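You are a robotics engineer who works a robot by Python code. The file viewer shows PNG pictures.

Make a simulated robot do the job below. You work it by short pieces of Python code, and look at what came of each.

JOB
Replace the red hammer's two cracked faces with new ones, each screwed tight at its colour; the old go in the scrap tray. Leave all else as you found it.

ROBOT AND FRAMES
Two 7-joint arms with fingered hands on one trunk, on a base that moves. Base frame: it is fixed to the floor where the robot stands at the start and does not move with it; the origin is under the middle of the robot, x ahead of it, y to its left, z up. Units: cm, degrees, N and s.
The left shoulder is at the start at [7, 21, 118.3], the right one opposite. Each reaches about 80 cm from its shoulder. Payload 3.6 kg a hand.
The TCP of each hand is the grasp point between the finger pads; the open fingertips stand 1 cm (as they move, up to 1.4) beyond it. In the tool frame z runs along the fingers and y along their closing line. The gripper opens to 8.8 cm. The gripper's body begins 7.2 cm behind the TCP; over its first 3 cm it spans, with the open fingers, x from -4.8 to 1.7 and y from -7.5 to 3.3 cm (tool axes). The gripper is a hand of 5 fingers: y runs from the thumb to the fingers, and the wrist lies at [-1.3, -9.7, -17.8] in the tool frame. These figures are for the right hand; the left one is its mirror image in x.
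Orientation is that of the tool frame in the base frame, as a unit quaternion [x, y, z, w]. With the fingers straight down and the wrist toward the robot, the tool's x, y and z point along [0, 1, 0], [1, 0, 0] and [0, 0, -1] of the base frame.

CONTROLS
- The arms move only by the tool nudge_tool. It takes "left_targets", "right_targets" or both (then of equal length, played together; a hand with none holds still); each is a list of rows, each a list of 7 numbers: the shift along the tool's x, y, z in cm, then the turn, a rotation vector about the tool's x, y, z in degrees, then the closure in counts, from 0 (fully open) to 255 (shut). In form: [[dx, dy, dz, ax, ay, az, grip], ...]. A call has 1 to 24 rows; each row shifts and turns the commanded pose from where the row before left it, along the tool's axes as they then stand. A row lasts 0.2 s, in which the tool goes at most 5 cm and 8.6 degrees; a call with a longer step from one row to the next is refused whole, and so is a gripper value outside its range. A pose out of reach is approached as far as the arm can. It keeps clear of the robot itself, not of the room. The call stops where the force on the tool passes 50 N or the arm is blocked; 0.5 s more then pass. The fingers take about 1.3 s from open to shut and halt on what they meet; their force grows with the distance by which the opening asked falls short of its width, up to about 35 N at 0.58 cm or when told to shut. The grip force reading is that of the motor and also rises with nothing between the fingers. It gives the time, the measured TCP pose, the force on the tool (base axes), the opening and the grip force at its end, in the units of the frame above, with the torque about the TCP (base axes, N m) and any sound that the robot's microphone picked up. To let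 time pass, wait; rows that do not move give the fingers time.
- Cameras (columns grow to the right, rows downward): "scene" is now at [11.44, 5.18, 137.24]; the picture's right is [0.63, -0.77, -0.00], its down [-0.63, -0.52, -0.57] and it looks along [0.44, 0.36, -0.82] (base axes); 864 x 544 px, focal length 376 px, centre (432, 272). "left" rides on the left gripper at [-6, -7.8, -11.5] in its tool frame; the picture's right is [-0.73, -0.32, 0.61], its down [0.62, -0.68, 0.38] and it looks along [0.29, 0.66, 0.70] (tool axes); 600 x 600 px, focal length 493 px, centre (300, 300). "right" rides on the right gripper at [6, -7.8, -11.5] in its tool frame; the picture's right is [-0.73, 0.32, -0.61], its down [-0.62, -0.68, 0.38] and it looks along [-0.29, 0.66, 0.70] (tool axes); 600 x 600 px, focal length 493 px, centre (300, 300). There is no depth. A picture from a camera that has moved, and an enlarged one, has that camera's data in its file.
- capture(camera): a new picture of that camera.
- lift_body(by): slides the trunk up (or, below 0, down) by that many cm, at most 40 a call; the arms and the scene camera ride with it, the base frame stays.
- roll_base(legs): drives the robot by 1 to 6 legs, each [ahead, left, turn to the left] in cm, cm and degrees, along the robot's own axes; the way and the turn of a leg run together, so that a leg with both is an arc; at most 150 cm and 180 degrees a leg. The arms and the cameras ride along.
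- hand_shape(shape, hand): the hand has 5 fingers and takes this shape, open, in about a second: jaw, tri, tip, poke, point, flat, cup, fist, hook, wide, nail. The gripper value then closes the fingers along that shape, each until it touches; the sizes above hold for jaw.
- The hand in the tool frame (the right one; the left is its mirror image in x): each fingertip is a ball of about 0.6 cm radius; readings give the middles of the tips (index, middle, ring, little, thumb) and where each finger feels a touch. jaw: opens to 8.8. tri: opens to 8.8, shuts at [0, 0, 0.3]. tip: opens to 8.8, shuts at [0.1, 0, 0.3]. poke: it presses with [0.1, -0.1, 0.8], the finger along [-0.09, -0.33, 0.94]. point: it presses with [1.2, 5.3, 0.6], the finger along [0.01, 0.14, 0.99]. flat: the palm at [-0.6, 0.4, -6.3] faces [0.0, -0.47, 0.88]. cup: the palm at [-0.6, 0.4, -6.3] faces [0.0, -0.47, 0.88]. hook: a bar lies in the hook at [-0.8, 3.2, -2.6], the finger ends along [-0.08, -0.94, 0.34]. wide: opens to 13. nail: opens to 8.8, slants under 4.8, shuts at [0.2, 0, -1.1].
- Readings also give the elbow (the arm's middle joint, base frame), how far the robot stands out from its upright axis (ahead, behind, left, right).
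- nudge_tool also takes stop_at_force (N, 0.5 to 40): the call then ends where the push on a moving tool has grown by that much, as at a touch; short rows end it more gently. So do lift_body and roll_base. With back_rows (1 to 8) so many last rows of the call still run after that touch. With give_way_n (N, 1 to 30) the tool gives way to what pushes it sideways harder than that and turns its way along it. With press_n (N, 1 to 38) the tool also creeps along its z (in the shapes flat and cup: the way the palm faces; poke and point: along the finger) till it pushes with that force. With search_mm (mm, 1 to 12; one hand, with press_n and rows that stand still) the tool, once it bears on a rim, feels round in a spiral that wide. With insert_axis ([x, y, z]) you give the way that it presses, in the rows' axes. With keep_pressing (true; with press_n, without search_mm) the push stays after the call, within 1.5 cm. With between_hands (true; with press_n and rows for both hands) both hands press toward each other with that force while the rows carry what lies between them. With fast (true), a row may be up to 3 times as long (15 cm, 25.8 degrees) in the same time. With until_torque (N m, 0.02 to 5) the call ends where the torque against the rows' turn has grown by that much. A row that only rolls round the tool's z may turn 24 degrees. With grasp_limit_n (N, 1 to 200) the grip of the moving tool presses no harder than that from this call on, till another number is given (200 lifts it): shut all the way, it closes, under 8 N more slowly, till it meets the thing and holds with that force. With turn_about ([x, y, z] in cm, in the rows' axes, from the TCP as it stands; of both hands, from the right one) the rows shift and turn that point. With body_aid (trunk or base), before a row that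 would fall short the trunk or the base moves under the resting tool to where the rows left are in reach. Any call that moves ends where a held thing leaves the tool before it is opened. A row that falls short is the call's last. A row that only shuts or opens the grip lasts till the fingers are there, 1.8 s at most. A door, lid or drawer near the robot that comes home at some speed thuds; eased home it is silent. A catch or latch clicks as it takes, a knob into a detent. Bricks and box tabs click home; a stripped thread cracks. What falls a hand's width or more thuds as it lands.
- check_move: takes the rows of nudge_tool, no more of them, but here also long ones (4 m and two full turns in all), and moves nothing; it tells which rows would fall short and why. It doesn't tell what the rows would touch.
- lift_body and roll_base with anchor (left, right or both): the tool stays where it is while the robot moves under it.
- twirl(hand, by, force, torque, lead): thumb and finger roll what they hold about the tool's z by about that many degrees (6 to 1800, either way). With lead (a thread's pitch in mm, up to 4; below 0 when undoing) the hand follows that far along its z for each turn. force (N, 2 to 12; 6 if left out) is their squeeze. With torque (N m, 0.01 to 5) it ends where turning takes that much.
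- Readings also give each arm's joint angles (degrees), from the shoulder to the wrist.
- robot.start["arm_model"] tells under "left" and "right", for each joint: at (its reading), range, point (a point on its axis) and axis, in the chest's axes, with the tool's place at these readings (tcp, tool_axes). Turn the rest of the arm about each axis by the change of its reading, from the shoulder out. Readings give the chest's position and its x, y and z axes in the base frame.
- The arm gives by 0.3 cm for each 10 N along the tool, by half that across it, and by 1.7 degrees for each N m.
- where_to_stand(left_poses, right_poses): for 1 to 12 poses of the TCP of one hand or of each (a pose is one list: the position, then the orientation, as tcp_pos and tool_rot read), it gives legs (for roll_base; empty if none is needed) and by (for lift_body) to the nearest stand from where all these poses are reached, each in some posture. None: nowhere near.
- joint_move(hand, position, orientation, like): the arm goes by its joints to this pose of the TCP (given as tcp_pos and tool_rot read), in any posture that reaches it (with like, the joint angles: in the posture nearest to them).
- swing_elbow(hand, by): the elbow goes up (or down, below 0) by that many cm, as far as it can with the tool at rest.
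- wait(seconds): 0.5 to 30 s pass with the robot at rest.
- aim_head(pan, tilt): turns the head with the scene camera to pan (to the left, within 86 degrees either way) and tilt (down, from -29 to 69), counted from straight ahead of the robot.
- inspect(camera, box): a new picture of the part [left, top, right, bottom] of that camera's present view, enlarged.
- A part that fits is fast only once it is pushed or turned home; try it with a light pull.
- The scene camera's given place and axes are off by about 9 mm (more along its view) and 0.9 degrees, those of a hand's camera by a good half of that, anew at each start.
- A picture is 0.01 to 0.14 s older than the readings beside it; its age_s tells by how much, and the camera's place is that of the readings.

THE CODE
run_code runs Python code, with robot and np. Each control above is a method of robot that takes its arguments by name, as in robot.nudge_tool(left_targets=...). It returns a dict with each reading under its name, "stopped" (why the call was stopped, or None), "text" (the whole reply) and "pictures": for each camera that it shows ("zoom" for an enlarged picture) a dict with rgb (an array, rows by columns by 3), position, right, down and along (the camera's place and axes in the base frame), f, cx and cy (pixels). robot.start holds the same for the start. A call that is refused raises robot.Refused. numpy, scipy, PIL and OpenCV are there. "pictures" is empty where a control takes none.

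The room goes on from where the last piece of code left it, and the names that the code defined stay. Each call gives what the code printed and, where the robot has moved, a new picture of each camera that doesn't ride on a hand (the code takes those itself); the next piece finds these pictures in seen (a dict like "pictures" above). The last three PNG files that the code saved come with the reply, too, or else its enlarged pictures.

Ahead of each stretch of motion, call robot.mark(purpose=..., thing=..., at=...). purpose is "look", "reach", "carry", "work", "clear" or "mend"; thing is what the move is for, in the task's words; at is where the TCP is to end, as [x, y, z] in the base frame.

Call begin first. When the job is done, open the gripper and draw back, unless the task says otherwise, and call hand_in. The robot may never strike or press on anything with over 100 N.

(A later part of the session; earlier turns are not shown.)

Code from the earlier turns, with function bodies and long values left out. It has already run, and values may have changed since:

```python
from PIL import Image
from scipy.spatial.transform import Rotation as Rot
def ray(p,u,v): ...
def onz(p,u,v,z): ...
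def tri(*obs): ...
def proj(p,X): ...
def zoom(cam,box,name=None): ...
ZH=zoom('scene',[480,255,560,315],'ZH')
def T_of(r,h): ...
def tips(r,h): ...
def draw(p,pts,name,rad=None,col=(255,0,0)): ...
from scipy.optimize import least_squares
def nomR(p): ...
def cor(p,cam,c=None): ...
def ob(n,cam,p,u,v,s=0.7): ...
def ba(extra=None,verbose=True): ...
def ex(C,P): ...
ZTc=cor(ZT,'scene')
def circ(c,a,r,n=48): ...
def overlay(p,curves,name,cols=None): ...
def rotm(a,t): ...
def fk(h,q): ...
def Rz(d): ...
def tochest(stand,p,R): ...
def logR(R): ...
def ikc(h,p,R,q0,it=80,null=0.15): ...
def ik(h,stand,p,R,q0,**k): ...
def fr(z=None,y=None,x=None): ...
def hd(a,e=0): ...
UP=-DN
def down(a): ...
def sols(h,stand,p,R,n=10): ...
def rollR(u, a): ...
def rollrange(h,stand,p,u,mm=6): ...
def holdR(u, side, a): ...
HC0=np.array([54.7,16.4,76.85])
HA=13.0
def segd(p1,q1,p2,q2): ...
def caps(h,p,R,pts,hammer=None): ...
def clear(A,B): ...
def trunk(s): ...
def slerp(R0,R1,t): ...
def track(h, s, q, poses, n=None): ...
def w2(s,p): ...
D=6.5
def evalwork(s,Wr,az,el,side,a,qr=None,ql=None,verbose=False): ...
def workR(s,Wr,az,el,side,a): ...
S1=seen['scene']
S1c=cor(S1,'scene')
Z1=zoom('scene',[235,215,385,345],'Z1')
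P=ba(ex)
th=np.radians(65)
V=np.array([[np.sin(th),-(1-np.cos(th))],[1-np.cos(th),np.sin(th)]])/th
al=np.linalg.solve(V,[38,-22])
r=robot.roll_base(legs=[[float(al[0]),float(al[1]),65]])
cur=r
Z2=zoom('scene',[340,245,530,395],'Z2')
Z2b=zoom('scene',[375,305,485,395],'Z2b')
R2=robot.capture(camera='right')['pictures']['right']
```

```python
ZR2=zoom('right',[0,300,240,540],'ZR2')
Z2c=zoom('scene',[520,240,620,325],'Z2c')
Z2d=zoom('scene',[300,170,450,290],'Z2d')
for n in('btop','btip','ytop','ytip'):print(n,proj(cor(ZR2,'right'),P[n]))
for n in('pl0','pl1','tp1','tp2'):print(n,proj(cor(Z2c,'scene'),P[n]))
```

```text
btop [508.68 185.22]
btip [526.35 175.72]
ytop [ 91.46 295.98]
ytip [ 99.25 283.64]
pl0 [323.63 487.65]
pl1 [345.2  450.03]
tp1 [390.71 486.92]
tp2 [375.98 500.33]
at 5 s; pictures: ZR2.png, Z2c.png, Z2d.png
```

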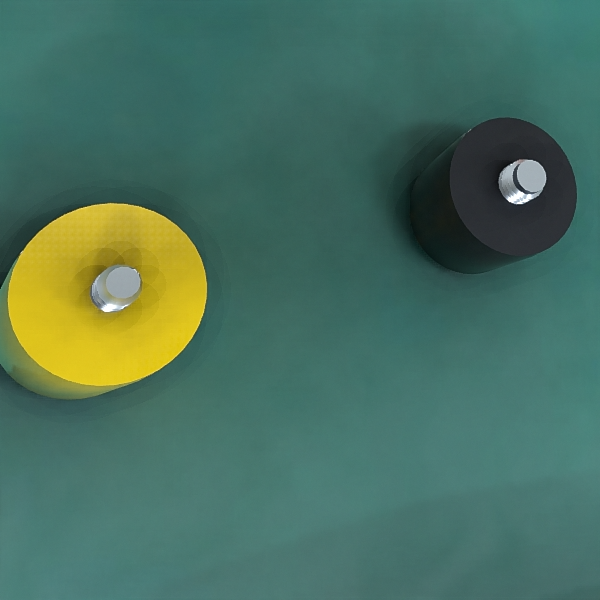

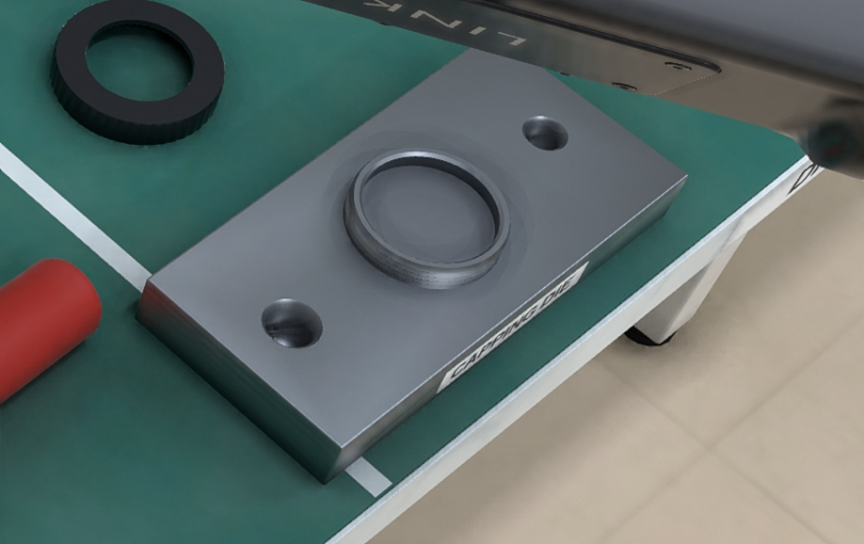

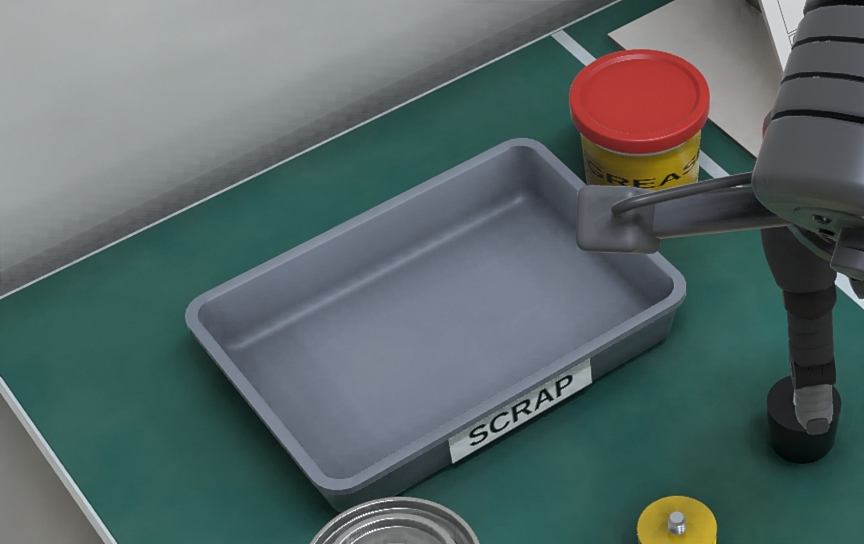

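```python
for n,u,v in[('btip',531,176),('btop',513,186),('ytip',122,282),('ytop',108,294)]: ob(n,'right',ZR2,u,v)
for n,u,v in[('ytip',410,142),('ytop',411,151),('can',182,186)]: ob(n,'scene',Z2,u,v)
for n,u,v in[('pl1',342,448),('pl0',324,484),('tp1',391,484),('tp2',376,497)]: ob(n,'scene',Z2c,u,v)
P=ba(ex)
for n in('btop','btip','ytop','ytip','can','tp1','li','lt','ri','rt'):print(n,P[n])
# silhouettes: (picture, part, u, v)
def linedist(p,u,v,c,a):
    o,d=ray(p,u,v);n=np.cross(d,a);return abs((o-c)@n)/np.linalg.norm(n)
SIL=[(ZH,'s',440,192),(ZH,'s',499,213),(ZH,'s',519,0),(ZH,'s',590,0),(ZH,'h',373,171),(ZH,'h',316,313),(ZH,'h',560,239),(ZH,'h',503,385),
     (Z2b,'s',386,255),(Z2b,'s',422,295),(Z2b,'s',617,86),(Z2b,'s',653,125),(Z2b,'h',265,292),(Z2b,'h',355,221),(Z2b,'h',340,385),(Z2b,'h',436,314),
     (Z1,'s',552,310),(Z1,'s',583,307),(Z1,'s',540,185),(Z1,'s',572,185),(Z1,'h',530,318),(Z1,'h',540,389),(Z1,'h',600,305),(Z1,'h',610,376)]
def fh(x):
    c=x[:3];return [linedist(cor(p,'scene'),u,v,c,hd(x[3],x[4]) if k=='s' else hd(x[3]+90))-(x[5] if k=='s' else x[6]) for p,k,u,v in SIL]
s=least_squares(fh,[*HC0,13,0,.8,1.8]);print(s.x,np.round(s.fun,2))
HC0=s.x[:3].copy();HA=s.x[3];HE=s.x[4];RS=s.x[5];RH=s.x[6]
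def hammer_curves(c,a,hn):
    return [circ(c+t*a,a,RH) for t in(-5.2,-2.5,2.5,5.2)]+[circ(c+t*hn,hn,RS) for t in(2,6.5,11.5)]
overlay(cor(Z2b,'scene'),hammer_curves(HC0,hd(HA+90),hd(HA,HE)),'o1')
overlay(cor(ZH,'scene'),hammer_curves(HC0,hd(HA+90),hd(HA,HE)),'o2')
Zq=cor(Z2d,'scene')
for z in(78,79):print([onz(Zq,u,v,z) for u,v in[(183,310),(528,133),(692,290),(333,497)]])
print([onz(ZTc,u,v,78) for u,v in[(333,88),(447,128),(352,264),(229,207)]])
```

```text
{'scene': array([ 1.3 , -0.61, -1.41,  0.48, -0.01,  0.62]), 'left': array([ 0.1 ,  0.41,  0.88, -0.2 ,  0.23,  0.37]), 'right': array([-0.25, -0.35, -0.1 ,  0.2 ,  0.18,  0.2 ])} cost 11.28821701850214
[]
btop [71.2  31.99 77.86]
btip [71.27 32.02 78.61]
ytop [62.89 28.28 77.86]
ytip [62.92 28.32 78.66]
can [50.4  28.84 82.06]
tp1 [84.23 11.98 75.02]
li [41.35 38.99 90.74]
lt [31.31 39.52 90.85]
ri [61.11 -5.13 91.8 ]
rt [51.11 -5.6  91.86]
[54.64 16.39 76.69 12.33 -0.59  0.76  1.69] [-0.08 -0.08  0.03 -0.08 -0.02 -0.01  0.03 -0.04  0.04  0.02  0.07  0.05
 -0.01  0.    0.02  0.01 -0.04 -0.01 -0.02  0.1  -0.01  0.01 -0.01  0.03]
[array([47.23, 50.67, 78.  ]), array([67.17, 54.77, 78.  ]), array([69.83, 40.7 , 78.  ]), array([49.97, 36.69, 78.  ])]
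[array([47.18, 49.66, 79.  ]), array([66.8 , 53.69, 79.  ]), array([69.41, 39.86, 79.  ]), array([49.88, 35.91, 79.  ])]
[array([67.61, 54.02, 78.  ]), array([70.14, 40.65, 78.  ]), array([49.81, 36.79, 78.  ]), array([47.9 , 50.57, 78.  ])]
at 5 s; pictures: o1.png, o2.png
```

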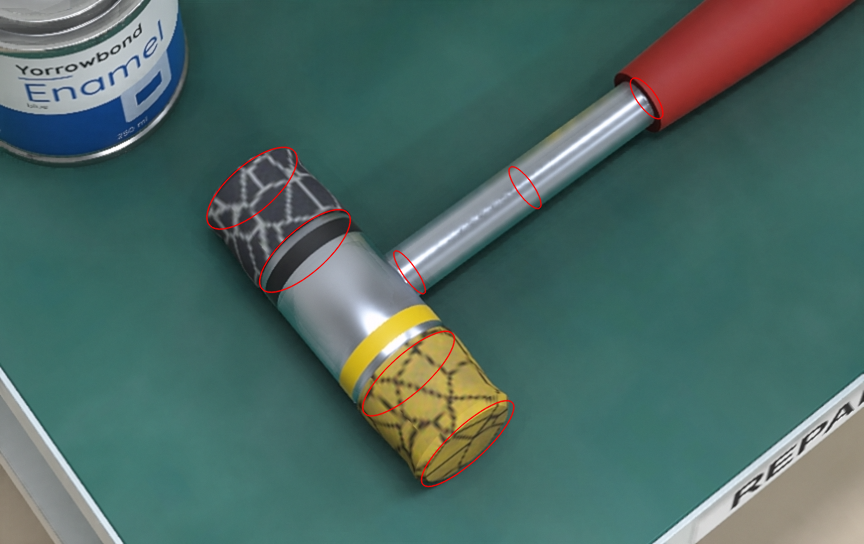

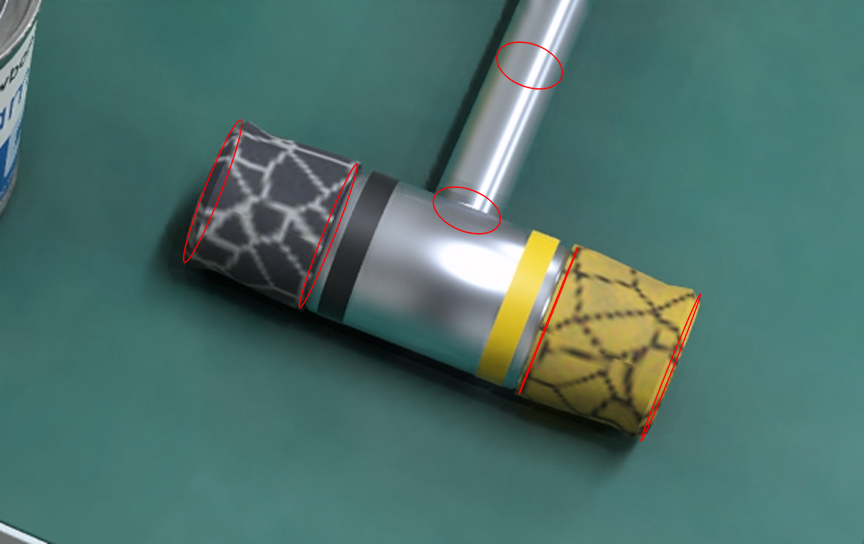

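```python
LOG=[]
GR={'left':0,'right':0}
def pose(h): return T_of(cur,h)
def stand(): 
    c=cur['chest position'];return (c[0],c[1],cur['robot x, y, heading'][2],c[2])
def g_of(w): return int(np.clip(round(255*(1-w/8.8)),0,255))
def dense(wps,blend=0.35):
    # polyline of poses with rounded corners
    segs=[]
    for (p0,R0),(p1,R1) in zip(wps[:-1],wps[1:]): segs.append((np.array(p1,float)-p0,logR(R1@R0.T)))
    L=[max(np.linalg.norm(a)/4.5,np.degrees(np.linalg.norm(b))/8.0,1e-6) for a,b in segs]
    ip=lambda A,B,t:(np.array(A[0],float)*(1-t)+np.array(B[0],float)*t,slerp(A[1],B[1],t))
    out=[wps[0]];last=wps[0]
    for i in range(1,len(wps)):
        if i<len(wps)-1:
            a=ip(wps[i-1],wps[i],1-blend);b=ip(wps[i],wps[i+1],blend)
            out+=[ip(last,a,t) for t in np.linspace(0,1,12)[1:]]
            out+=[ip(ip(a,wps[i],t),ip(wps[i],b,t),t) for t in np.linspace(0,1,16)[1:]];last=b
        else: out+=[ip(last,wps[i],t) for t in np.linspace(0,1,16)[1:]]
    s=np.r_[0,np.cumsum([max(np.linalg.norm(np.array(B[0])-A[0])/4.5,np.degrees(np.linalg.norm(logR(B[1]@A[1].T)))/8.0,1e-7) for A,B in zip(out[:-1],out[1:])])]
    return out,s,ip
def profile(n):
    w=np.minimum(1,np.minimum((np.arange(n)+1)/2.5,(n-np.arange(n))/3.0));return np.cumsum(w)/w.sum()
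def nrows(wps,speed=1.0,blend=0.35):
    Ltot=dense(wps,blend)[1][-1];n=1
    while np.diff(np.r_[0,profile(n)]).max()*Ltot>speed:n+=1
    return n
def sample(wps,n,blend=0.35):
    out,s,ip=dense(wps,blend);res=[]
    for t in profile(n)*s[-1]:
        i=min(np.searchsorted(s,t,'right')-1,len(s)-2);res.append(ip(out[i],out[i+1],min(1,(t-s[i])/(s[i+1]-s[i]))))
    return res
def torows(p,R,poses,grips):
    rows=[]
    for (p1,R1),g in zip(poses,grips):
        rows.append([float(x) for x in np.r_[R.T@(p1-p),np.degrees(logR(R.T@R1))].round(4)]+[int(g)]);p,R=p1,R1
    return rows
def plan(left=None,right=None,gl=None,gr=None,speed=1.0,blend=0.35,n=None):
    W={h:[pose(h)]+list(w) for h,w in(('left',left),('right',right)) if w is not None}
    n=n or max(nrows(w,speed,blend) for w in W.values());out={}
    for h,w in W.items():
        g=gl if h=='left' else gr
        g=GR[h] if g is None else g
        gs=[g]*n if np.isscalar(g) else [g[min(i,len(g)-1)] for i in range(n)]
        out[h+'_targets']=torows(*w[0],sample(w,n,blend),gs)
    return out
def brief(r,hands=('left','right')):
    print('t',r['time'],'stopped',r['stopped'])
    for h in hands:
        print(' ',h,r[h+'_tcp_pos'],r[h+'_tool_rot'],'F',r[h+'_force'],'T',r[h+'_ft_torque'],'gap',r[h+'_finger_gap'],'ff',r[h+'_finger_force'],'q',r[h+'_joint angles'])
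    std=('time','left_tcp','left_tool','left_force','left_ft','left_finger','left_shape','left_joint','left_elbow','right_tcp','right_tool','right_force','right_ft','right_finger','right_shape','right_joint','right_elbow','trunk','robot x','stands','chest','head')
    for l in r['text'].split('\n'):
        if l.strip() and not l.startswith(std):print('  >',l)
def upd(r,hands=('left','right')):
    global cur
    cur=r;LOG.append({k:v for k,v in r.items() if k!='pictures'});brief(r,hands);return r
def run(pl,**k):
    n=len(next(iter(pl.values())))
    for i in range(0,n,24):
        r=robot.nudge_tool(**{a:b[i:i+24] for a,b in pl.items()},**k)
        for a,b in pl.items():GR[a[:-8]]=b[i:i+24][-1][6]
        upd(r,[a[:-8] for a in pl])
        if r['stopped']:break
    return r
def chk(pl):
    print(len(next(iter(pl.values()))),'rows:',robot.check_move(**{a:b[:24] for a,b in pl.items()})['text'])
RG=down(HA+90);pG=HC0+D*hd(HA,HE)+[0,0,-0.3]
print(pG)
pl=plan(right=[(pG+[0,0,8],RG),(pG+[0,0,2.2],RG)],gr=g_of(4.2))
chk(pl)
```

```text
[60.99 17.78 76.32]
8 rows: every row is in reach
right fingertips at the last pose, as now bent (base frame): [[59.5, 22.3, 78.2], [60.9, 22.7, 78.1], [62.2, 23.0, 78.4], [63.6, 23.1, 80.0], [62.1, 12.7, 78.3]]
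at 5 s; pictures: scene
```

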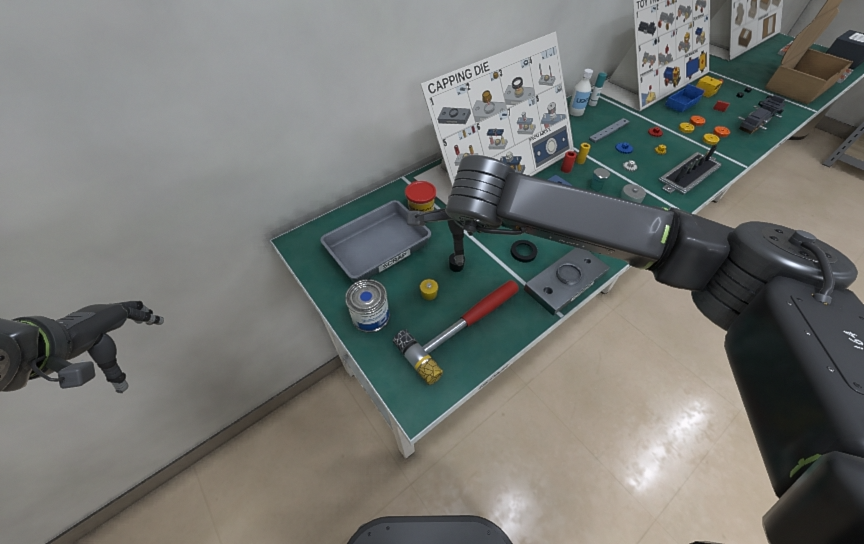

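```python
robot.mark(purpose='reach',thing='red hammer',at=pG.round(1).tolist())
r=run(pl)
print(r['right_fingertips'])
def cap(cam): return robot.capture(camera=cam)['pictures'][cam]
R3=cap('right')
overlay(cor(R3,'right'),hammer_curves(HC0,hd(HA+90),hd(HA,HE))+[circ(t,cor(R3,'right')['along'],0.6) for t in tips(r,'right')],'o1')
```

```text
t 7.3 stopped None
  right [60.98, 17.72, 78.36] [-0.108, 0.994, 0.002, 0.001] F [-0.5, -0.4, -0.6] T [0.01, 0.01, 0.03] gap 4.18 ff 0.0 q [61.5, 36.5, -97.8, 107.2, -150.6, 47.9, -126.5]
  > right joints allow a turn about the tool's z of: [40.0, -30.0]
[[0.45, 2.75, 0.27], [-0.98, 2.74, 0.31], [-2.29, 2.79, 0.0], [-3.51, 2.95, -1.06], [0.0, -2.69, 0.33]]
at 7 s; pictures: scene, o1.png
```

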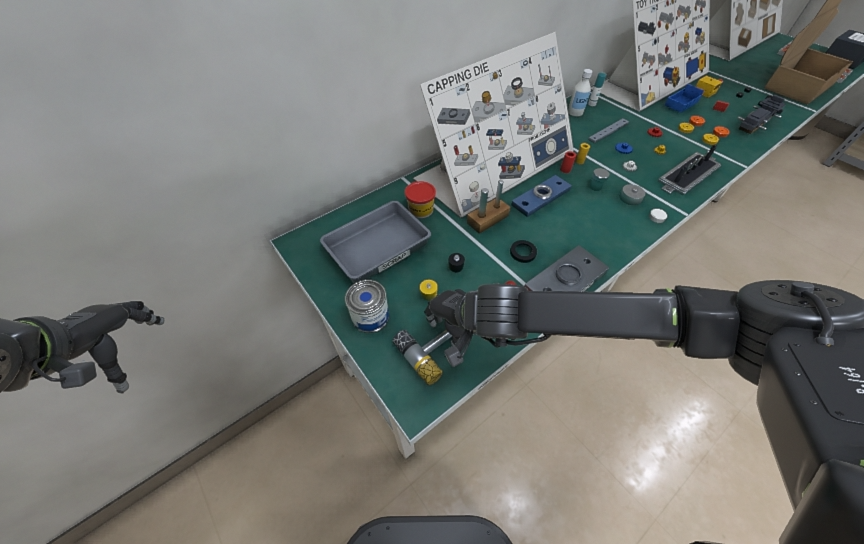

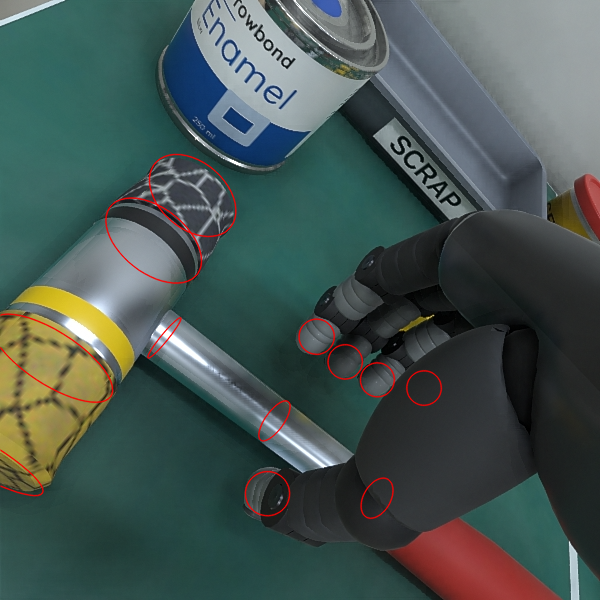

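```python
r=run(plan(right=[(pG,RG)],n=3),stop_at_force=8)
p,R=pose('right')
r=run({'right_targets':[[0,0,0,0,0,0,255]]})
print(r['right_fingertips'])
R4=cap('right');Image.fromarray(R4['rgb']).save('o1.png')
```

```text
t 8.6 stopped None
  right [61.1, 17.65, 76.43] [-0.108, 0.994, 0.001, 0.002] F [0.1, -0.3, 0.5] T [0.01, 0.0, -0.01] gap 4.18 ff 0.0 q [59.5, 35.6, -98.2, 104.4, -152.7, 45.9, -126.3]
  > right joints allow a turn about the tool's z of: [160.0, -30.0]
t 11.6 stopped None
  right [61.1, 17.72, 76.27] [-0.108, 0.994, -0.003, -0.003] F [-0.5, 0.9, -0.3] T [0.01, 0.06, 0.02] gap 0.23 ff 34.4 q [59.7, 35.4, -98.4, 104.1, -151.6, 45.7, -126.7]
  > left_mean force: [0.0, -0.01, -0.09]
  > right_mean force: [0.08, 0.19, -0.12]
  > right_touch: [[0.62, 1.34, -1.56], [-1.31, 0.93, -1.04], [-2.34, 0.3, -0.91], [-3.59, 0.28, -1.24], [0.2, -0.05, -1.02]]
  > right joints allow a turn about the tool's z of: [160.0, -30.0]
[[0.53, 0.57, 0.21], [-0.95, -0.28, -0.09], [-2.33, 0.08, -0.18], [-3.59, 0.57, -1.0], [0.15, 0.17, -0.32]]
at 12 s; pictures: scene, o1.png
```

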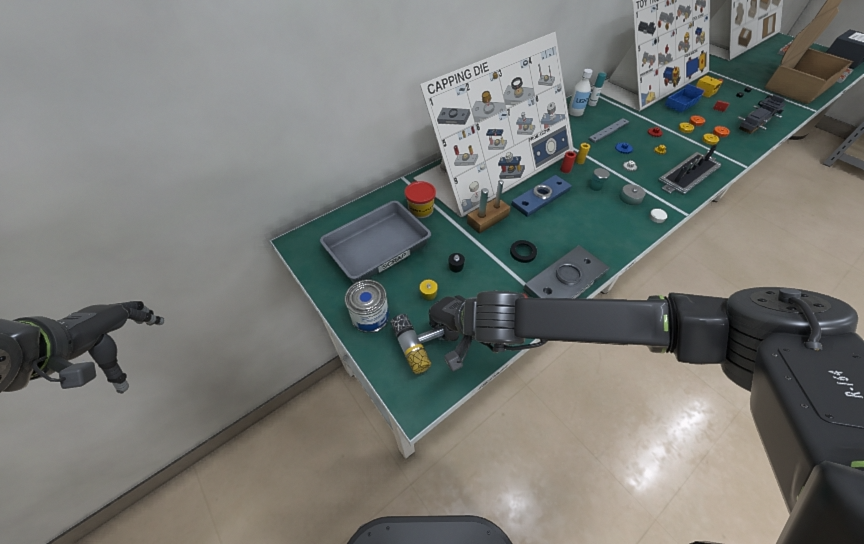

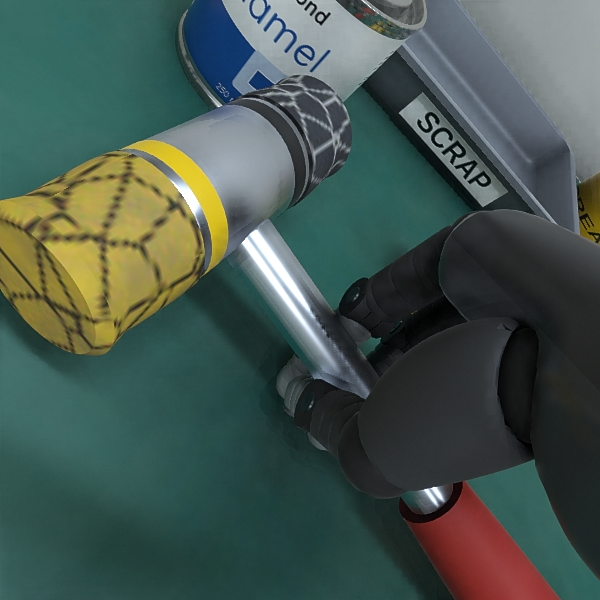

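```python
p,R=pose('right')
robot.mark(purpose='carry',thing='red hammer',at=(p+[0,0,10]).round(1).tolist())
pl=plan(right=[(p+[0,0,10],R)],speed=0.5);pl['right_targets']+=[[0,0,0,0,0,0,255]]*2
r=run(pl)
print(r['right_fingertips'])
R5=cap('right');Image.fromarray(R5['rgb']).save('o1.png')
c=proj(cor(cap('scene'),'scene'),pose('right')[0]);Z5=zoom('scene',[c[0]-90,c[1]-55,c[0]+70,c[1]+55],'o2')
```

```text
t 14.9 stopped None
  right [61.11, 17.62, 86.24] [-0.108, 0.994, -0.003, -0.001] F [0.1, 0.1, -4.8] T [0.0, 0.24, 0.02] gap 0.0 ff 35.3 q [70.3, 39.8, -94.8, 116.8, -139.9, 55.6, -128.4]
  > left_mean force: [-0.11, -0.07, 0.0]
  > right_mean force: [0.03, 0.07, -4.81]
  > right_touch: [[1.07, 1.74, -4.99], -, -, [-3.44, -0.08, -1.14], [-0.17, -0.42, -2.67]]
  > right joints allow a turn about the tool's z of: [160.0, -30.0]
[[0.58, 0.24, 0.3], [-0.77, -0.8, -0.34], [-2.23, -0.17, -0.25], [-3.59, 0.35, -1.08], [0.0, 0.77, -0.48]]
at 15 s; pictures: scene, o1.png, o2.png
```

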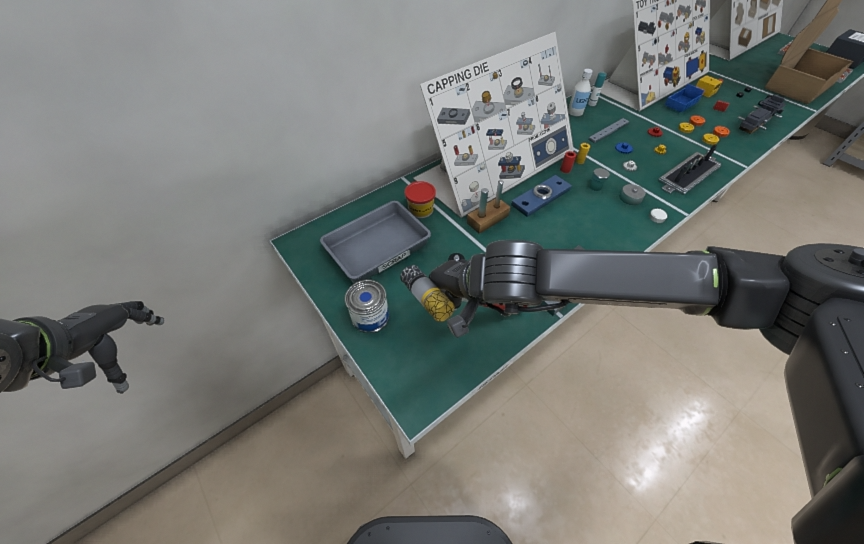

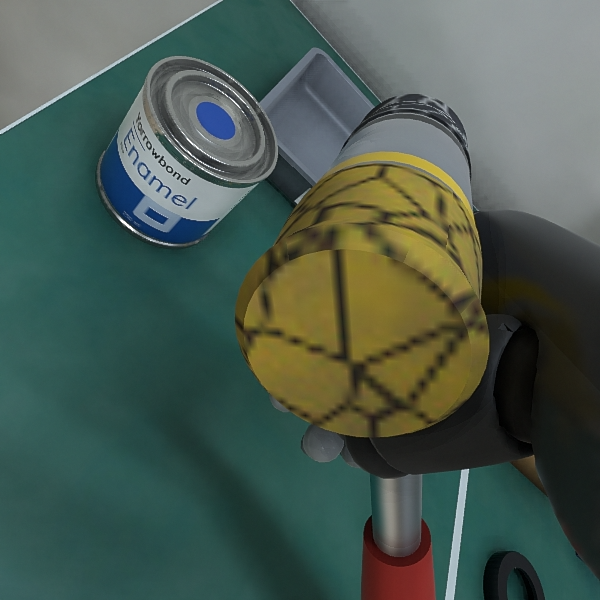

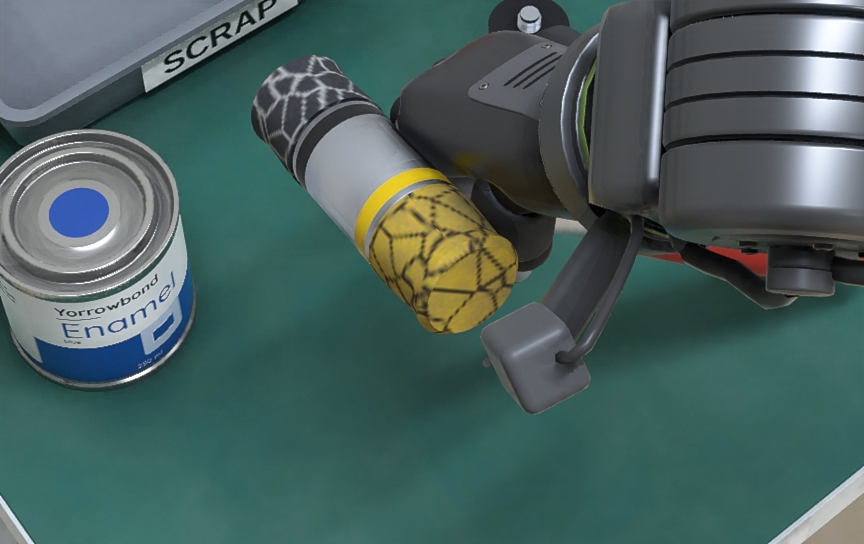

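```python
def fit_hammer(sil,ring,x0,c0R):
    # sil: (pic,cam,'s'/'h',u,v) outline points; ring: (pic,cam,part,t,radius,u,v) points on a circle at t along the head axis ('h') or handle ('s')
    def un(x): return x[:3],Rot.from_rotvec(x[3:6]).as_matrix()@c0R   # columns: handle dir, axis toward black, third
    def f(x):
        c,M=un(x);r=[]
        for p,cam,k,u,v in sil:
            r.append(linedist(cor(p,cam),u,v,c,M[:,0] if k=='s' else M[:,1])-(RS if k=='s' else RH))
        for p,cam,k,t,rad,u,v in ring:
            a=M[:,0] if k=='s' else M[:,1];o,d=ray(cor(p,cam),u,v);C=circ(c+t*a,a,rad,180)-o
            r.append(np.linalg.norm(np.cross(C,d),axis=1).min()) if rad>0 else r.extend(np.cross(c+t*a-o,d))
        return np.array(r)
    s=least_squares(f,np.r_[x0,0,0,0],diff_step=None,x_scale=[1,1,1,.1,.1,.1]);print('res',np.round(s.fun,2));return un(s.x)
def HM(hn,a):
    hn=np.array(hn,float)/np.linalg.norm(hn);a=np.array(a,float)-hn*(hn@a);a/=np.linalg.norm(a);return np.column_stack([hn,a,np.cross(hn,a)])
p,R=pose('right')
sil=[(R5,'right','s',371,490),(R5,'right','s',422,490),(R5,'right','s',372,530),(R5,'right','s',422,530),(R5,'right','h',338,160),(R5,'right','h',470,170),(Z5,'scene','h',303,190),(Z5,'scene','h',398,128),(Z5,'scene','h',356,245),(Z5,'scene','h',436,170)]
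ring=[(R5,'right','h',-5.2,0,358,342),(Z5,'scene','h',-5.2,0,472,283),(R5,'right','s',11.5,RS,397,557)]
c,M=fit_hammer(sil,ring,p+R@[3.5,0,-6],HM(R@[-.7,0,.7],R@[0,1,0.4]))
print('head',c,'tool',R.T@(c-p),'handle',M[:,0],R.T@M[:,0],'axis',M[:,1],R.T@M[:,1],'end',c+25.5*M[:,0])
overlay(cor(R5,'right'),hammer_curves(c,M[:,1],M[:,0]),'o1');overlay(cor(Z5,'scene'),hammer_curves(c,M[:,1],M[:,0]),'o2')
print('com offset',np.cross([0,0,-4.8],np.array(cur['right_ft_torque']))/4.8**2*100)
```

```text
res [-0.06 -0.05 -0.04 -0.04 -0.03  0.09  0.09  0.01 -0.04 -0.06 -0.13  0.06
  0.01  0.12 -0.08 -0.01  0.04]
head [57.87 18.09 92.39] tool [ 3.08  1.12 -6.14] handle [ 0.8  -0.15 -0.58] [-0.75 -0.31  0.58] axis [-0.06  0.95 -0.31] [-0.15  0.94  0.31] end [78.24 14.39 77.49]
com offset [ 5. -0.  0.]
at 15 s; pictures: o1.png, o2.png
```

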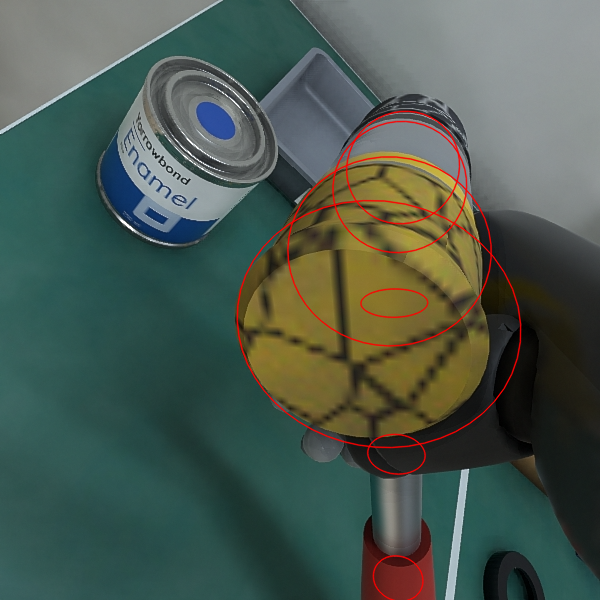

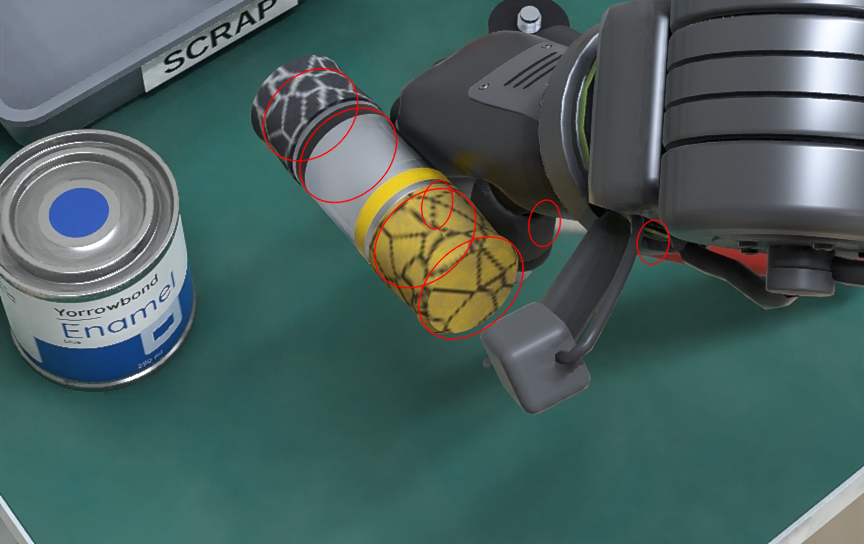

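```python
sil2=sil+[(Z5,'scene','h',262,140),(Z5,'scene','h',345,70)]
ring2=[(R5,'right','h',-5.2,0,358,342),(Z5,'scene','h',-5.2,0,472,283),(R5,'right','s',11.5,RS,397,557),
 (R5,'right','h',-5.0,1.75,236,312),(R5,'right','h',-5.0,1.75,490,335),(R5,'right','h',-5.0,1.75,370,436),(R5,'right','h',-5.0,1.75,365,224),
 (R5,'right','h',-2.5,1.7,400,165),(Z5,'scene','h',-2.5,1.7,395,200),(Z5,'scene','h',2.5,1.7,318,117),(Z5,'scene','h',5.1,1.7,272,72),(R5,'right','h',5.1,1.7,420,94)]
c,M=fit_hammer(sil2,ring2,c,M)
print('head',c,'tool',R.T@(c-p),'handle',M[:,0],R.T@M[:,0],'axis',M[:,1],R.T@M[:,1],'end',c+25.5*M[:,0])
overlay(cor(R5,'right'),hammer_curves(c,M[:,1],M[:,0])+[circ(c+t*M[:,0],M[:,0],1.4) for t in(18,25)],'o1');overlay(cor(Z5,'scene'),hammer_curves(c,M[:,1],M[:,0])+[circ(c+t*M[:,0],M[:,0],1.4) for t in(18,25)],'o2')
Zt=cor(Z2,'scene')
for uv in[(528,262),(549,295),(600,200),(628,247),(690,135),(728,172),(727,138)]:
    X=onz(Zt,*uv,76.5)-HC0;print(round(X@hd(HA),2),round(X@hd(HA+90),2))
```

```text
res [-0.01 -0.05  0.01 -0.02 -0.04 -0.    0.12 -0.02 -0.05 -0.05  0.1   0.03
 -0.04 -0.   -0.02  0.14 -0.14 -0.03  0.46  0.03  0.2   0.02  0.29  0.1
  0.18  0.06  0.35  0.26]
head [57.85 18.24 92.38] tool [ 3.07  1.27 -6.14] handle [ 0.79 -0.12 -0.59] [-0.75 -0.28  0.59] axis [-0.06  0.96 -0.27] [-0.15  0.95  0.27] end [78.11 15.2  77.21]
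11.53 1.15
11.06 -1.02
17.17 1.59
16.27 -1.52
24.12 1.56
23.93 -1.54
25.59 0.1
at 15 s; pictures: o1.png, o2.png
```

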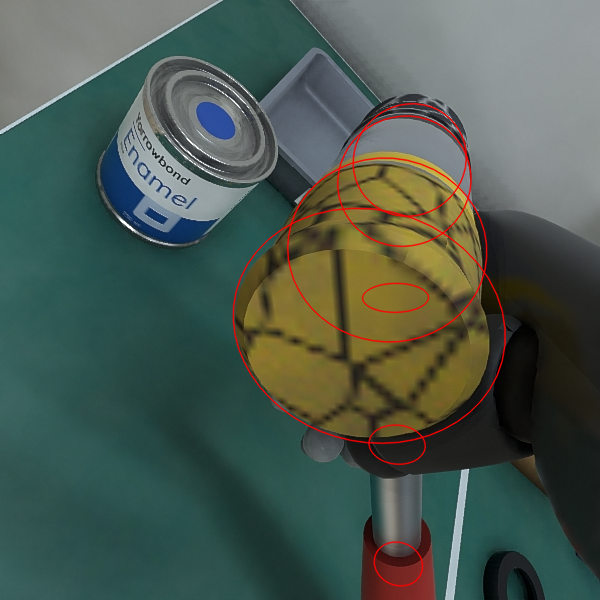

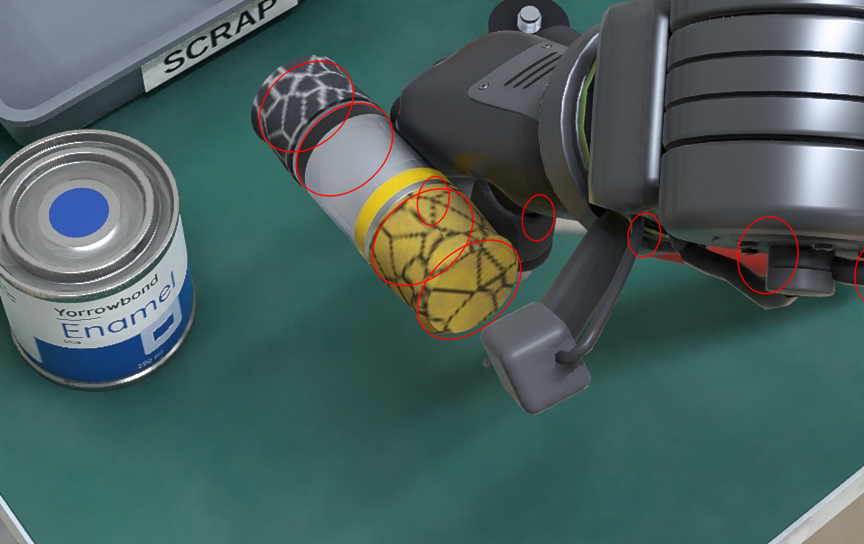

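```python
def projN(p,X):
    d=np.asarray(X,float)-p['position'];z=d@p['along']
    return np.column_stack([p['cx']+p['f']*(d@p['right'])/z,p['cy']+p['f']*(d@p['down'])/z])
def ringres(pc,c,a,rad,u,v):
    U=projN(pc,circ(c,a,rad,120));A=U;B=np.roll(U,-1,0);q=np.array([u,v],float);d=B-A
    t=np.clip(((q-A)*d).sum(1)/np.maximum((d*d).sum(1),1e-12),0,1);N=A+t[:,None]*d;dist=np.linalg.norm(N-q,axis=1);i=dist.argmin()
    cr=d[:,0]*(q-A)[:,1]-d[:,1]*(q-A)[:,0];inside=(cr>0).all() or (cr<0).all()
    return (-1 if inside else 1)*dist[i]*((c-pc['position'])@pc['along'])/pc['f']
def fit_hammer(sil,ring,x0,c0R,prior=None):
    un=lambda x:(x0+x[:3],Rot.from_rotvec(x[3:6]/10).as_matrix()@c0R)
    CP={id(o[0]):cor(o[0],o[1]) for o in list(sil)+list(ring)}
    def f(x):
        c,M=un(x);r=[]
        for p,cam,k,u,v in sil:
            r.append(linedist(CP[id(p)],u,v,c,M[:,1] if k=='h' else M[:,0])-dict(s=RS,h=RH,g=1.55)[k])
        for p,cam,k,t,rad,u,v in ring:
            a=M[:,0] if k=='s' else M[:,1]
            if rad>0:r.append(ringres(CP[id(p)],c+t*a,a,rad,u,v))
            else:
                o,d=ray(CP[id(p)],u,v);r.extend(np.cross(c+t*a-o,d))
        if prior:r.extend(x*prior)
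        return np.array(r)
    jac=lambda x:np.column_stack([(f(x+e)-f(x-e))/2e-3 for e in np.eye(6)*1e-3])
    s=least_squares(f,np.zeros(6),jac);print('res',np.round(s.fun,2));return un(s.x)
c,M=fit_hammer(sil2,ring2,c,M)
print('head',c,'tool',R.T@(c-p),'handle',M[:,0],R.T@M[:,0],'axis',M[:,1],R.T@M[:,1],'end',c+25.5*M[:,0])
overlay(cor(R5,'right'),hammer_curves(c,M[:,1],M[:,0])+[circ(c+t*M[:,0],M[:,0],1.55) for t in(18,25)],'o1');overlay(cor(Z5,'scene'),hammer_curves(c,M[:,1],M[:,0])+[circ(c+t*M[:,0],M[:,0],1.55) for t in(18,25)],'o2')
```

```text
res [-0.04 -0.02 -0.02  0.01 -0.03 -0.02  0.12 -0.02 -0.05 -0.06  0.11  0.01
 -0.02 -0.01 -0.01  0.16 -0.15 -0.03 -0.5  -0.03 -0.22 -0.   -0.32 -0.11
  0.2   0.07  0.35  0.29]
head [57.85 18.23 92.39] tool [ 3.07  1.27 -6.15] handle [ 0.79 -0.12 -0.6 ] [-0.75 -0.28  0.6 ] axis [-0.06  0.96 -0.27] [-0.15  0.95  0.26] end [78.05 15.21 77.13]
at 15 s; pictures: o1.png, o2.png
```

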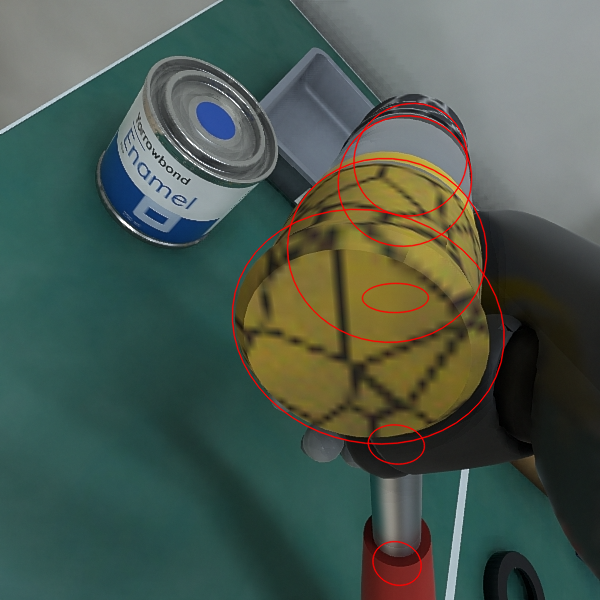

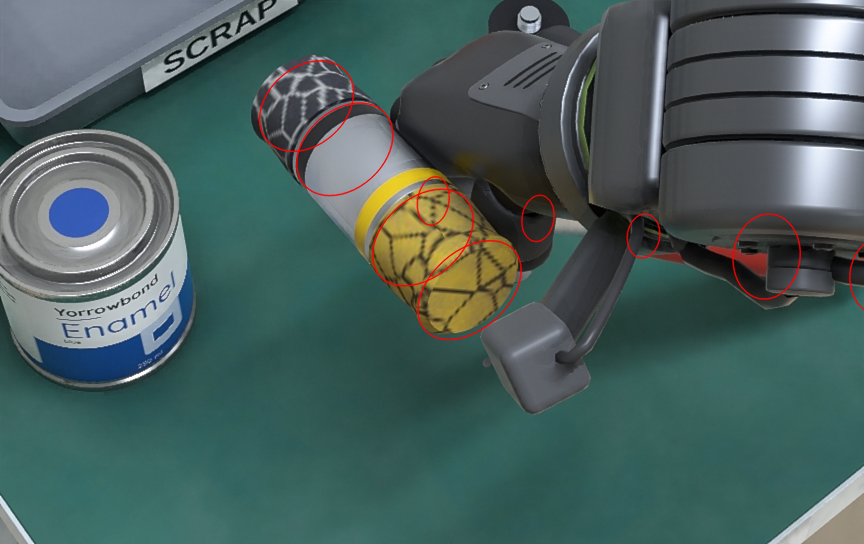

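```python
Md=HM(hd(12,-6),hd(102,-6))
Rd=Md@M.T@R;ct=R.T@(c-p)
cd=np.array([53.6,15.8,79.4]);pd=cd-Rd@ct
print('turn',np.degrees(logR(Rd@R.T)),'tcp',pd)
print('tips',[(pd+Rd@t).round(1) for t in cur['right_fingertips']])
print('cam',pd+Rd@[6,-7.8,-11.5],'wrist',pd+Rd@[-1.3,-9.7,-17.8],'end',cd+25*Md[:,0],'black',cd+5*Md[:,1])
pl=plan(right=[(pd+[0,0,6],slerp(R,Rd,0.8)),(pd+[0,0,1.5],Rd)],speed=0.6);chk(pl)
print(track('right',stand(),np.array(cur['right_joint angles']),[(p,R),(pd,Rd)]))
```

```text
turn [ 13.92 -30.28  14.86] tcp [59.35 17.61 75.87]
tips [array([58.9, 17.7, 75.3]), array([60.1, 17.1, 76.5]), array([61. , 18.2, 77.3]), array([61.4, 19. , 78.7]), array([58.8, 18.2, 76.3])]
cam [53.21  5.18 81.93] wrist [56.66  4.46 91.11] end [77.92 20.97 76.79] black [52.51 20.65 78.88]
10 rows: right hand would fall short: row 7, 8, 9 (row 7: joint 5 at its end (1 is at the shoulder); short by 0.8 cm and 4.0 degrees; another posture of the arm reaches the last pose; with body_aid the robot looks for a place from which the rows are in reach)
right fingertips at the last pose, as now bent (base frame): [[58.9, 17.7, 77.0], [60.1, 17.2, 78.2], [60.9, 18.2, 78.9], [61.3, 18.9, 80.4], [58.7, 18.2, 77.9]]
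(array([  89.49,    1.05, -146.  ,  107.26, -163.  ,   63.36,  -85.01]), np.float64(4.965903563361308), np.float64(1.0), array([[ 53.59, -22.01, 118.41],
       [ 59.69, -25.01, 118.41],
       [ 63.9 , -16.83, 118.35],
       [ 72.28,   3.  , 115.79],
       [ 67.4 ,   5.46, 107.69],
       [ 55.24,   4.98,  92.06],
       [ 56.15,   8.72,  88.13]]))
at 15 s; pictures: scene
```

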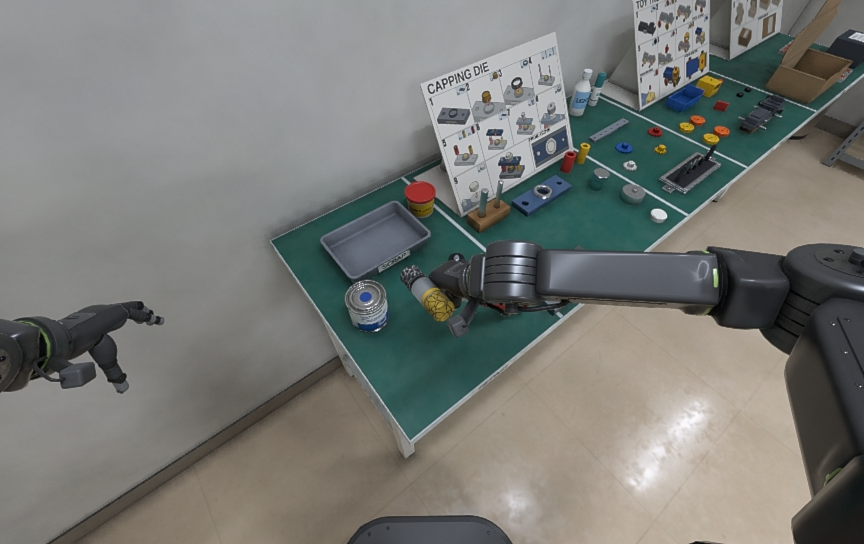

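```python
q0=np.array(cur['right_joint angles'])
for az,pe,ro in[(12,-8,-18),(5,-8,-18),(0,-8,-15),(5,-8,-25),(12,-8,-28),(12,-15,-18),(5,-15,-18),(0,-6,-10)]:
    Md=HM(hd(az,pe),hd(az+90,ro));Rd=Md@M.T@R
    cd=np.array([54,16.4,max(76.6-25*Md[2,0],79)]);pd=cd-Rd@ct
    low=min((pd+Rd@t)[2] for t in cur['right_fingertips'])-0.6
    dz=max(0,75-low);pd[2]+=dz;cd[2]+=dz
    q,e,m,_=track('right',stand(),q0,[(p,R),(pd,Rd)])
    print(az,pe,ro,'turn',np.degrees(logR(Rd@R.T)).round(),'head z',cd[2].round(1),'black z',(cd+5*Md[:,1])[2].round(1),'end',(cd+25*Md[:,0]).round(1),'tip low',round(low+dz,1),q.round(),round(e,2),round(m))
```

```text
12 -8 -18 turn [  3. -29.  19.] head z 80.1 black z 78.6 end [78.2 21.5 76.6] tip low 75.1 [  76.   20. -122.  105. -160.   59. -127.] 0.0 4
5 -8 -18 turn [  1. -29.  13.] head z 80.1 black z 78.6 end [78.7 18.6 76.6] tip low 75.1 [  78.   17. -125.  105. -158.   64. -119.] 0.0 6
0 -8 -15 turn [  2. -29.   6.] head z 80.1 black z 78.8 end [78.8 16.4 76.6] tip low 75.1 [  79.   14. -128.  106. -160.   68. -109.] 0.0 4
5 -8 -25 turn [ -6. -29.  15.] head z 80.1 black z 78.0 end [78.7 18.6 76.6] tip low 75.1 [  80.   15. -125.  103. -147.   61. -125.] 0.0 17
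12 -8 -28 turn [ -7. -29.  23.] head z 80.1 black z 77.8 end [78.2 21.5 76.6] tip low 75.2 [  81.   15. -125.  102. -143.   56. -135.] 0.0 21
12 -15 -18 turn [  3. -22.  19.] head z 83.1 black z 81.6 end [77.6 21.4 76.6] tip low 77.5 [  75.   25. -116.  109. -156.   55. -131.] 0.0 8
5 -15 -18 turn [  1. -22.  12.] head z 83.1 black z 81.6 end [78.1 18.5 76.6] tip low 77.5 [  77.   23. -118.  110. -156.   60. -123.] 0.0 8
0 -6 -10 turn [  7. -31.   5.] head z 79.7 black z 78.9 end [78.9 16.4 77.1] tip low 75.0 [  83.    8. -137.  106. -163.   70.  -97.] 0.13 1
at 15 s; pictures: none, as the robot has not moved
```

```python
Md=HM(hd(10,-7.5),hd(100,-20));Rd=Md@M.T@R
cd=np.array([54,16.2,80.0]);pd=cd-Rd@ct
pl=plan(right=[(pd+[0,0,7],slerp(R,Rd,0.7)),(pd+[0,0,1.5],Rd)],speed=0.55);chk(pl)
robot.mark(purpose='mend',thing='red hammer',at=pd.round(1).tolist())
r=run(pl);print(r['right_fingertips'])
R6=cap('right');Image.fromarray(R6['rgb']).save('o1.png')
c_=proj(cor(cap('scene'),'scene'),pose('right')[0]);Z6=zoom('scene',[c_[0]-80,c_[1]-65,c_[0]+110,c_[1]+55],'o2')
```

```text
10 rows: every row is in reach
right fingertips at the last pose, as now bent (base frame): [[59.4, 17.0, 77.3], [60.6, 16.8, 78.7], [61.4, 18.0, 79.1], [61.8, 19.1, 80.4], [59.2, 17.8, 78.1]]
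t 17.4 stopped None
  right [59.82, 17.09, 77.94] [-0.256, 0.933, -0.029, 0.252] F [0.8, 0.4, -4.3] T [-0.03, 0.15, 0.0] gap 0.0 ff 34.9 q [68.4, 24.2, -109.9, 108.1, -158.3, 66.9, -138.6]
  > right_touch: [[1.11, 1.88, -4.99], -, [-2.54, -0.12, -0.91], [-3.41, -0.03, -1.16], [-0.13, -0.35, -2.61]]
  > right joints allow a turn about the tool's z of: [30.0, -30.0]
[[0.58, 0.24, 0.3], [-0.77, -0.8, -0.34], [-2.21, -0.42, -0.16], [-3.44, 0.32, -1.14], [0.0, 0.77, -0.48]]
at 17 s; pictures: scene, o1.png, o2.png
```

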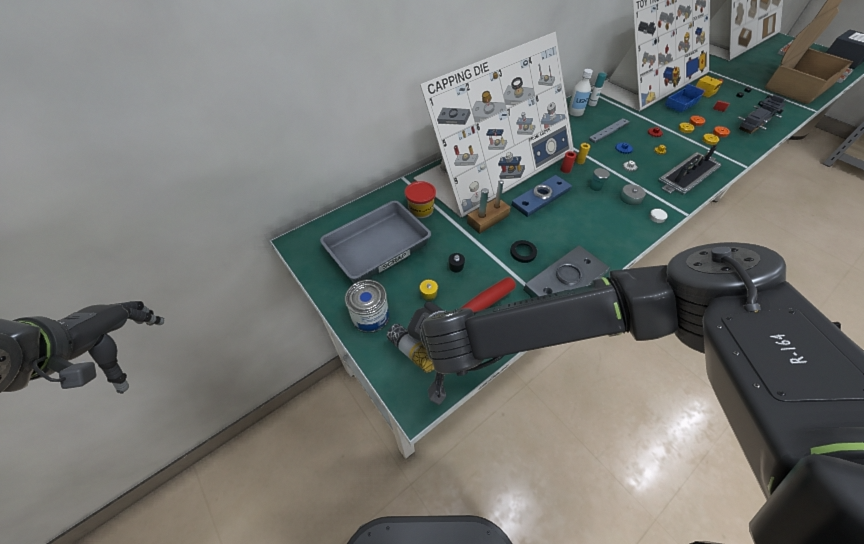

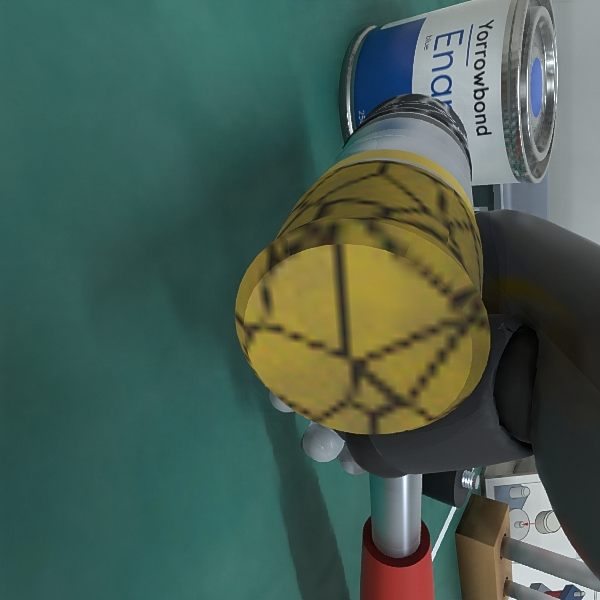

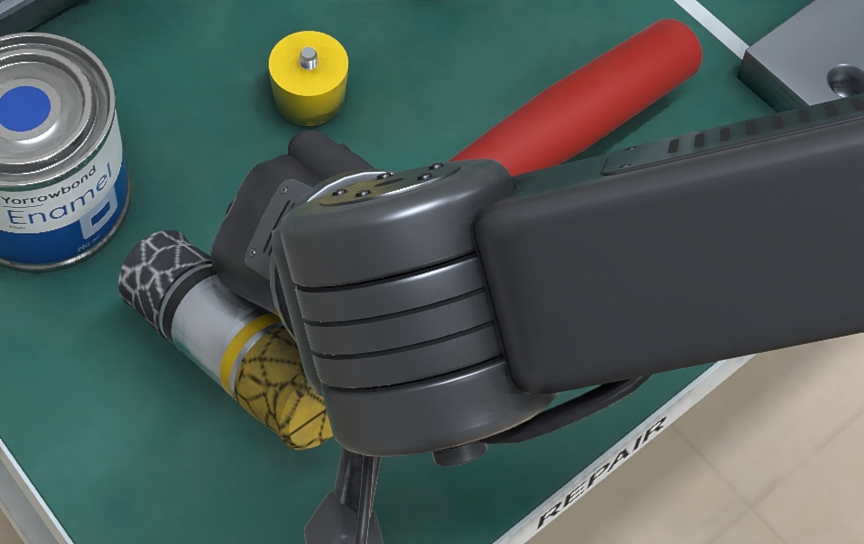

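```python
p,R=pose('right')
r=run(plan(right=[(p+[0,0,-1.5],R)],n=4),stop_at_force=3.5)
rows=[[0,0,0,0,0,0,g] for g in(240,228,215,200,185,165,140,125)]
r=run({'right_targets':rows});print(r['right_fingertips'])
R6=cap('right');Image.fromarray(R6['rgb']).save('o1.png')
Z6=zoom('scene',[c_[0]-80,c_[1]-65,c_[0]+110,c_[1]+55],'o2')
```

```text
t 18.8 stopped None
  right [59.76, 17.13, 76.45] [-0.256, 0.933, -0.029, 0.252] F [0.0, -0.1, -4.5] T [-0.06, 0.18, -0.02] gap 0.0 ff 35.0 q [66.9, 23.5, -110.6, 105.8, -159.9, 65.5, -138.0]
  > right_touch: [[1.12, 1.85, -5.08], -, [-2.46, -0.11, -0.89], [-3.47, -0.07, -1.09], [-0.2, -0.36, -2.68]]
  > right joints allow a turn about the tool's z of: [30.0, -30.0]
t 22.2 stopped None
  right [59.66, 17.26, 76.66] [-0.255, 0.933, -0.025, 0.252] F [1.7, -3.6, 11.1] T [0.18, 0.14, -0.03] gap 4.41 ff 0.0 q [67.1, 23.5, -110.4, 106.1, -160.0, 65.6, -137.9]
  > left_mean force: [-0.08, -0.1, 0.13]
  > right_mean force: [1.08, -1.3, 2.43]
  > right_touch: [[0.76, 3.06, 0.97], -, -, -, -]
  > right joints allow a turn about the tool's z of: [30.0, -30.0]
[[0.54, 2.84, 0.3], [-0.9, 2.79, 0.34], [-2.23, 2.78, -0.03], [-3.4, 2.94, -1.09], [-0.04, -2.99, 0.17]]
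at 22 s; pictures: scene, o1.png, o2.png
```

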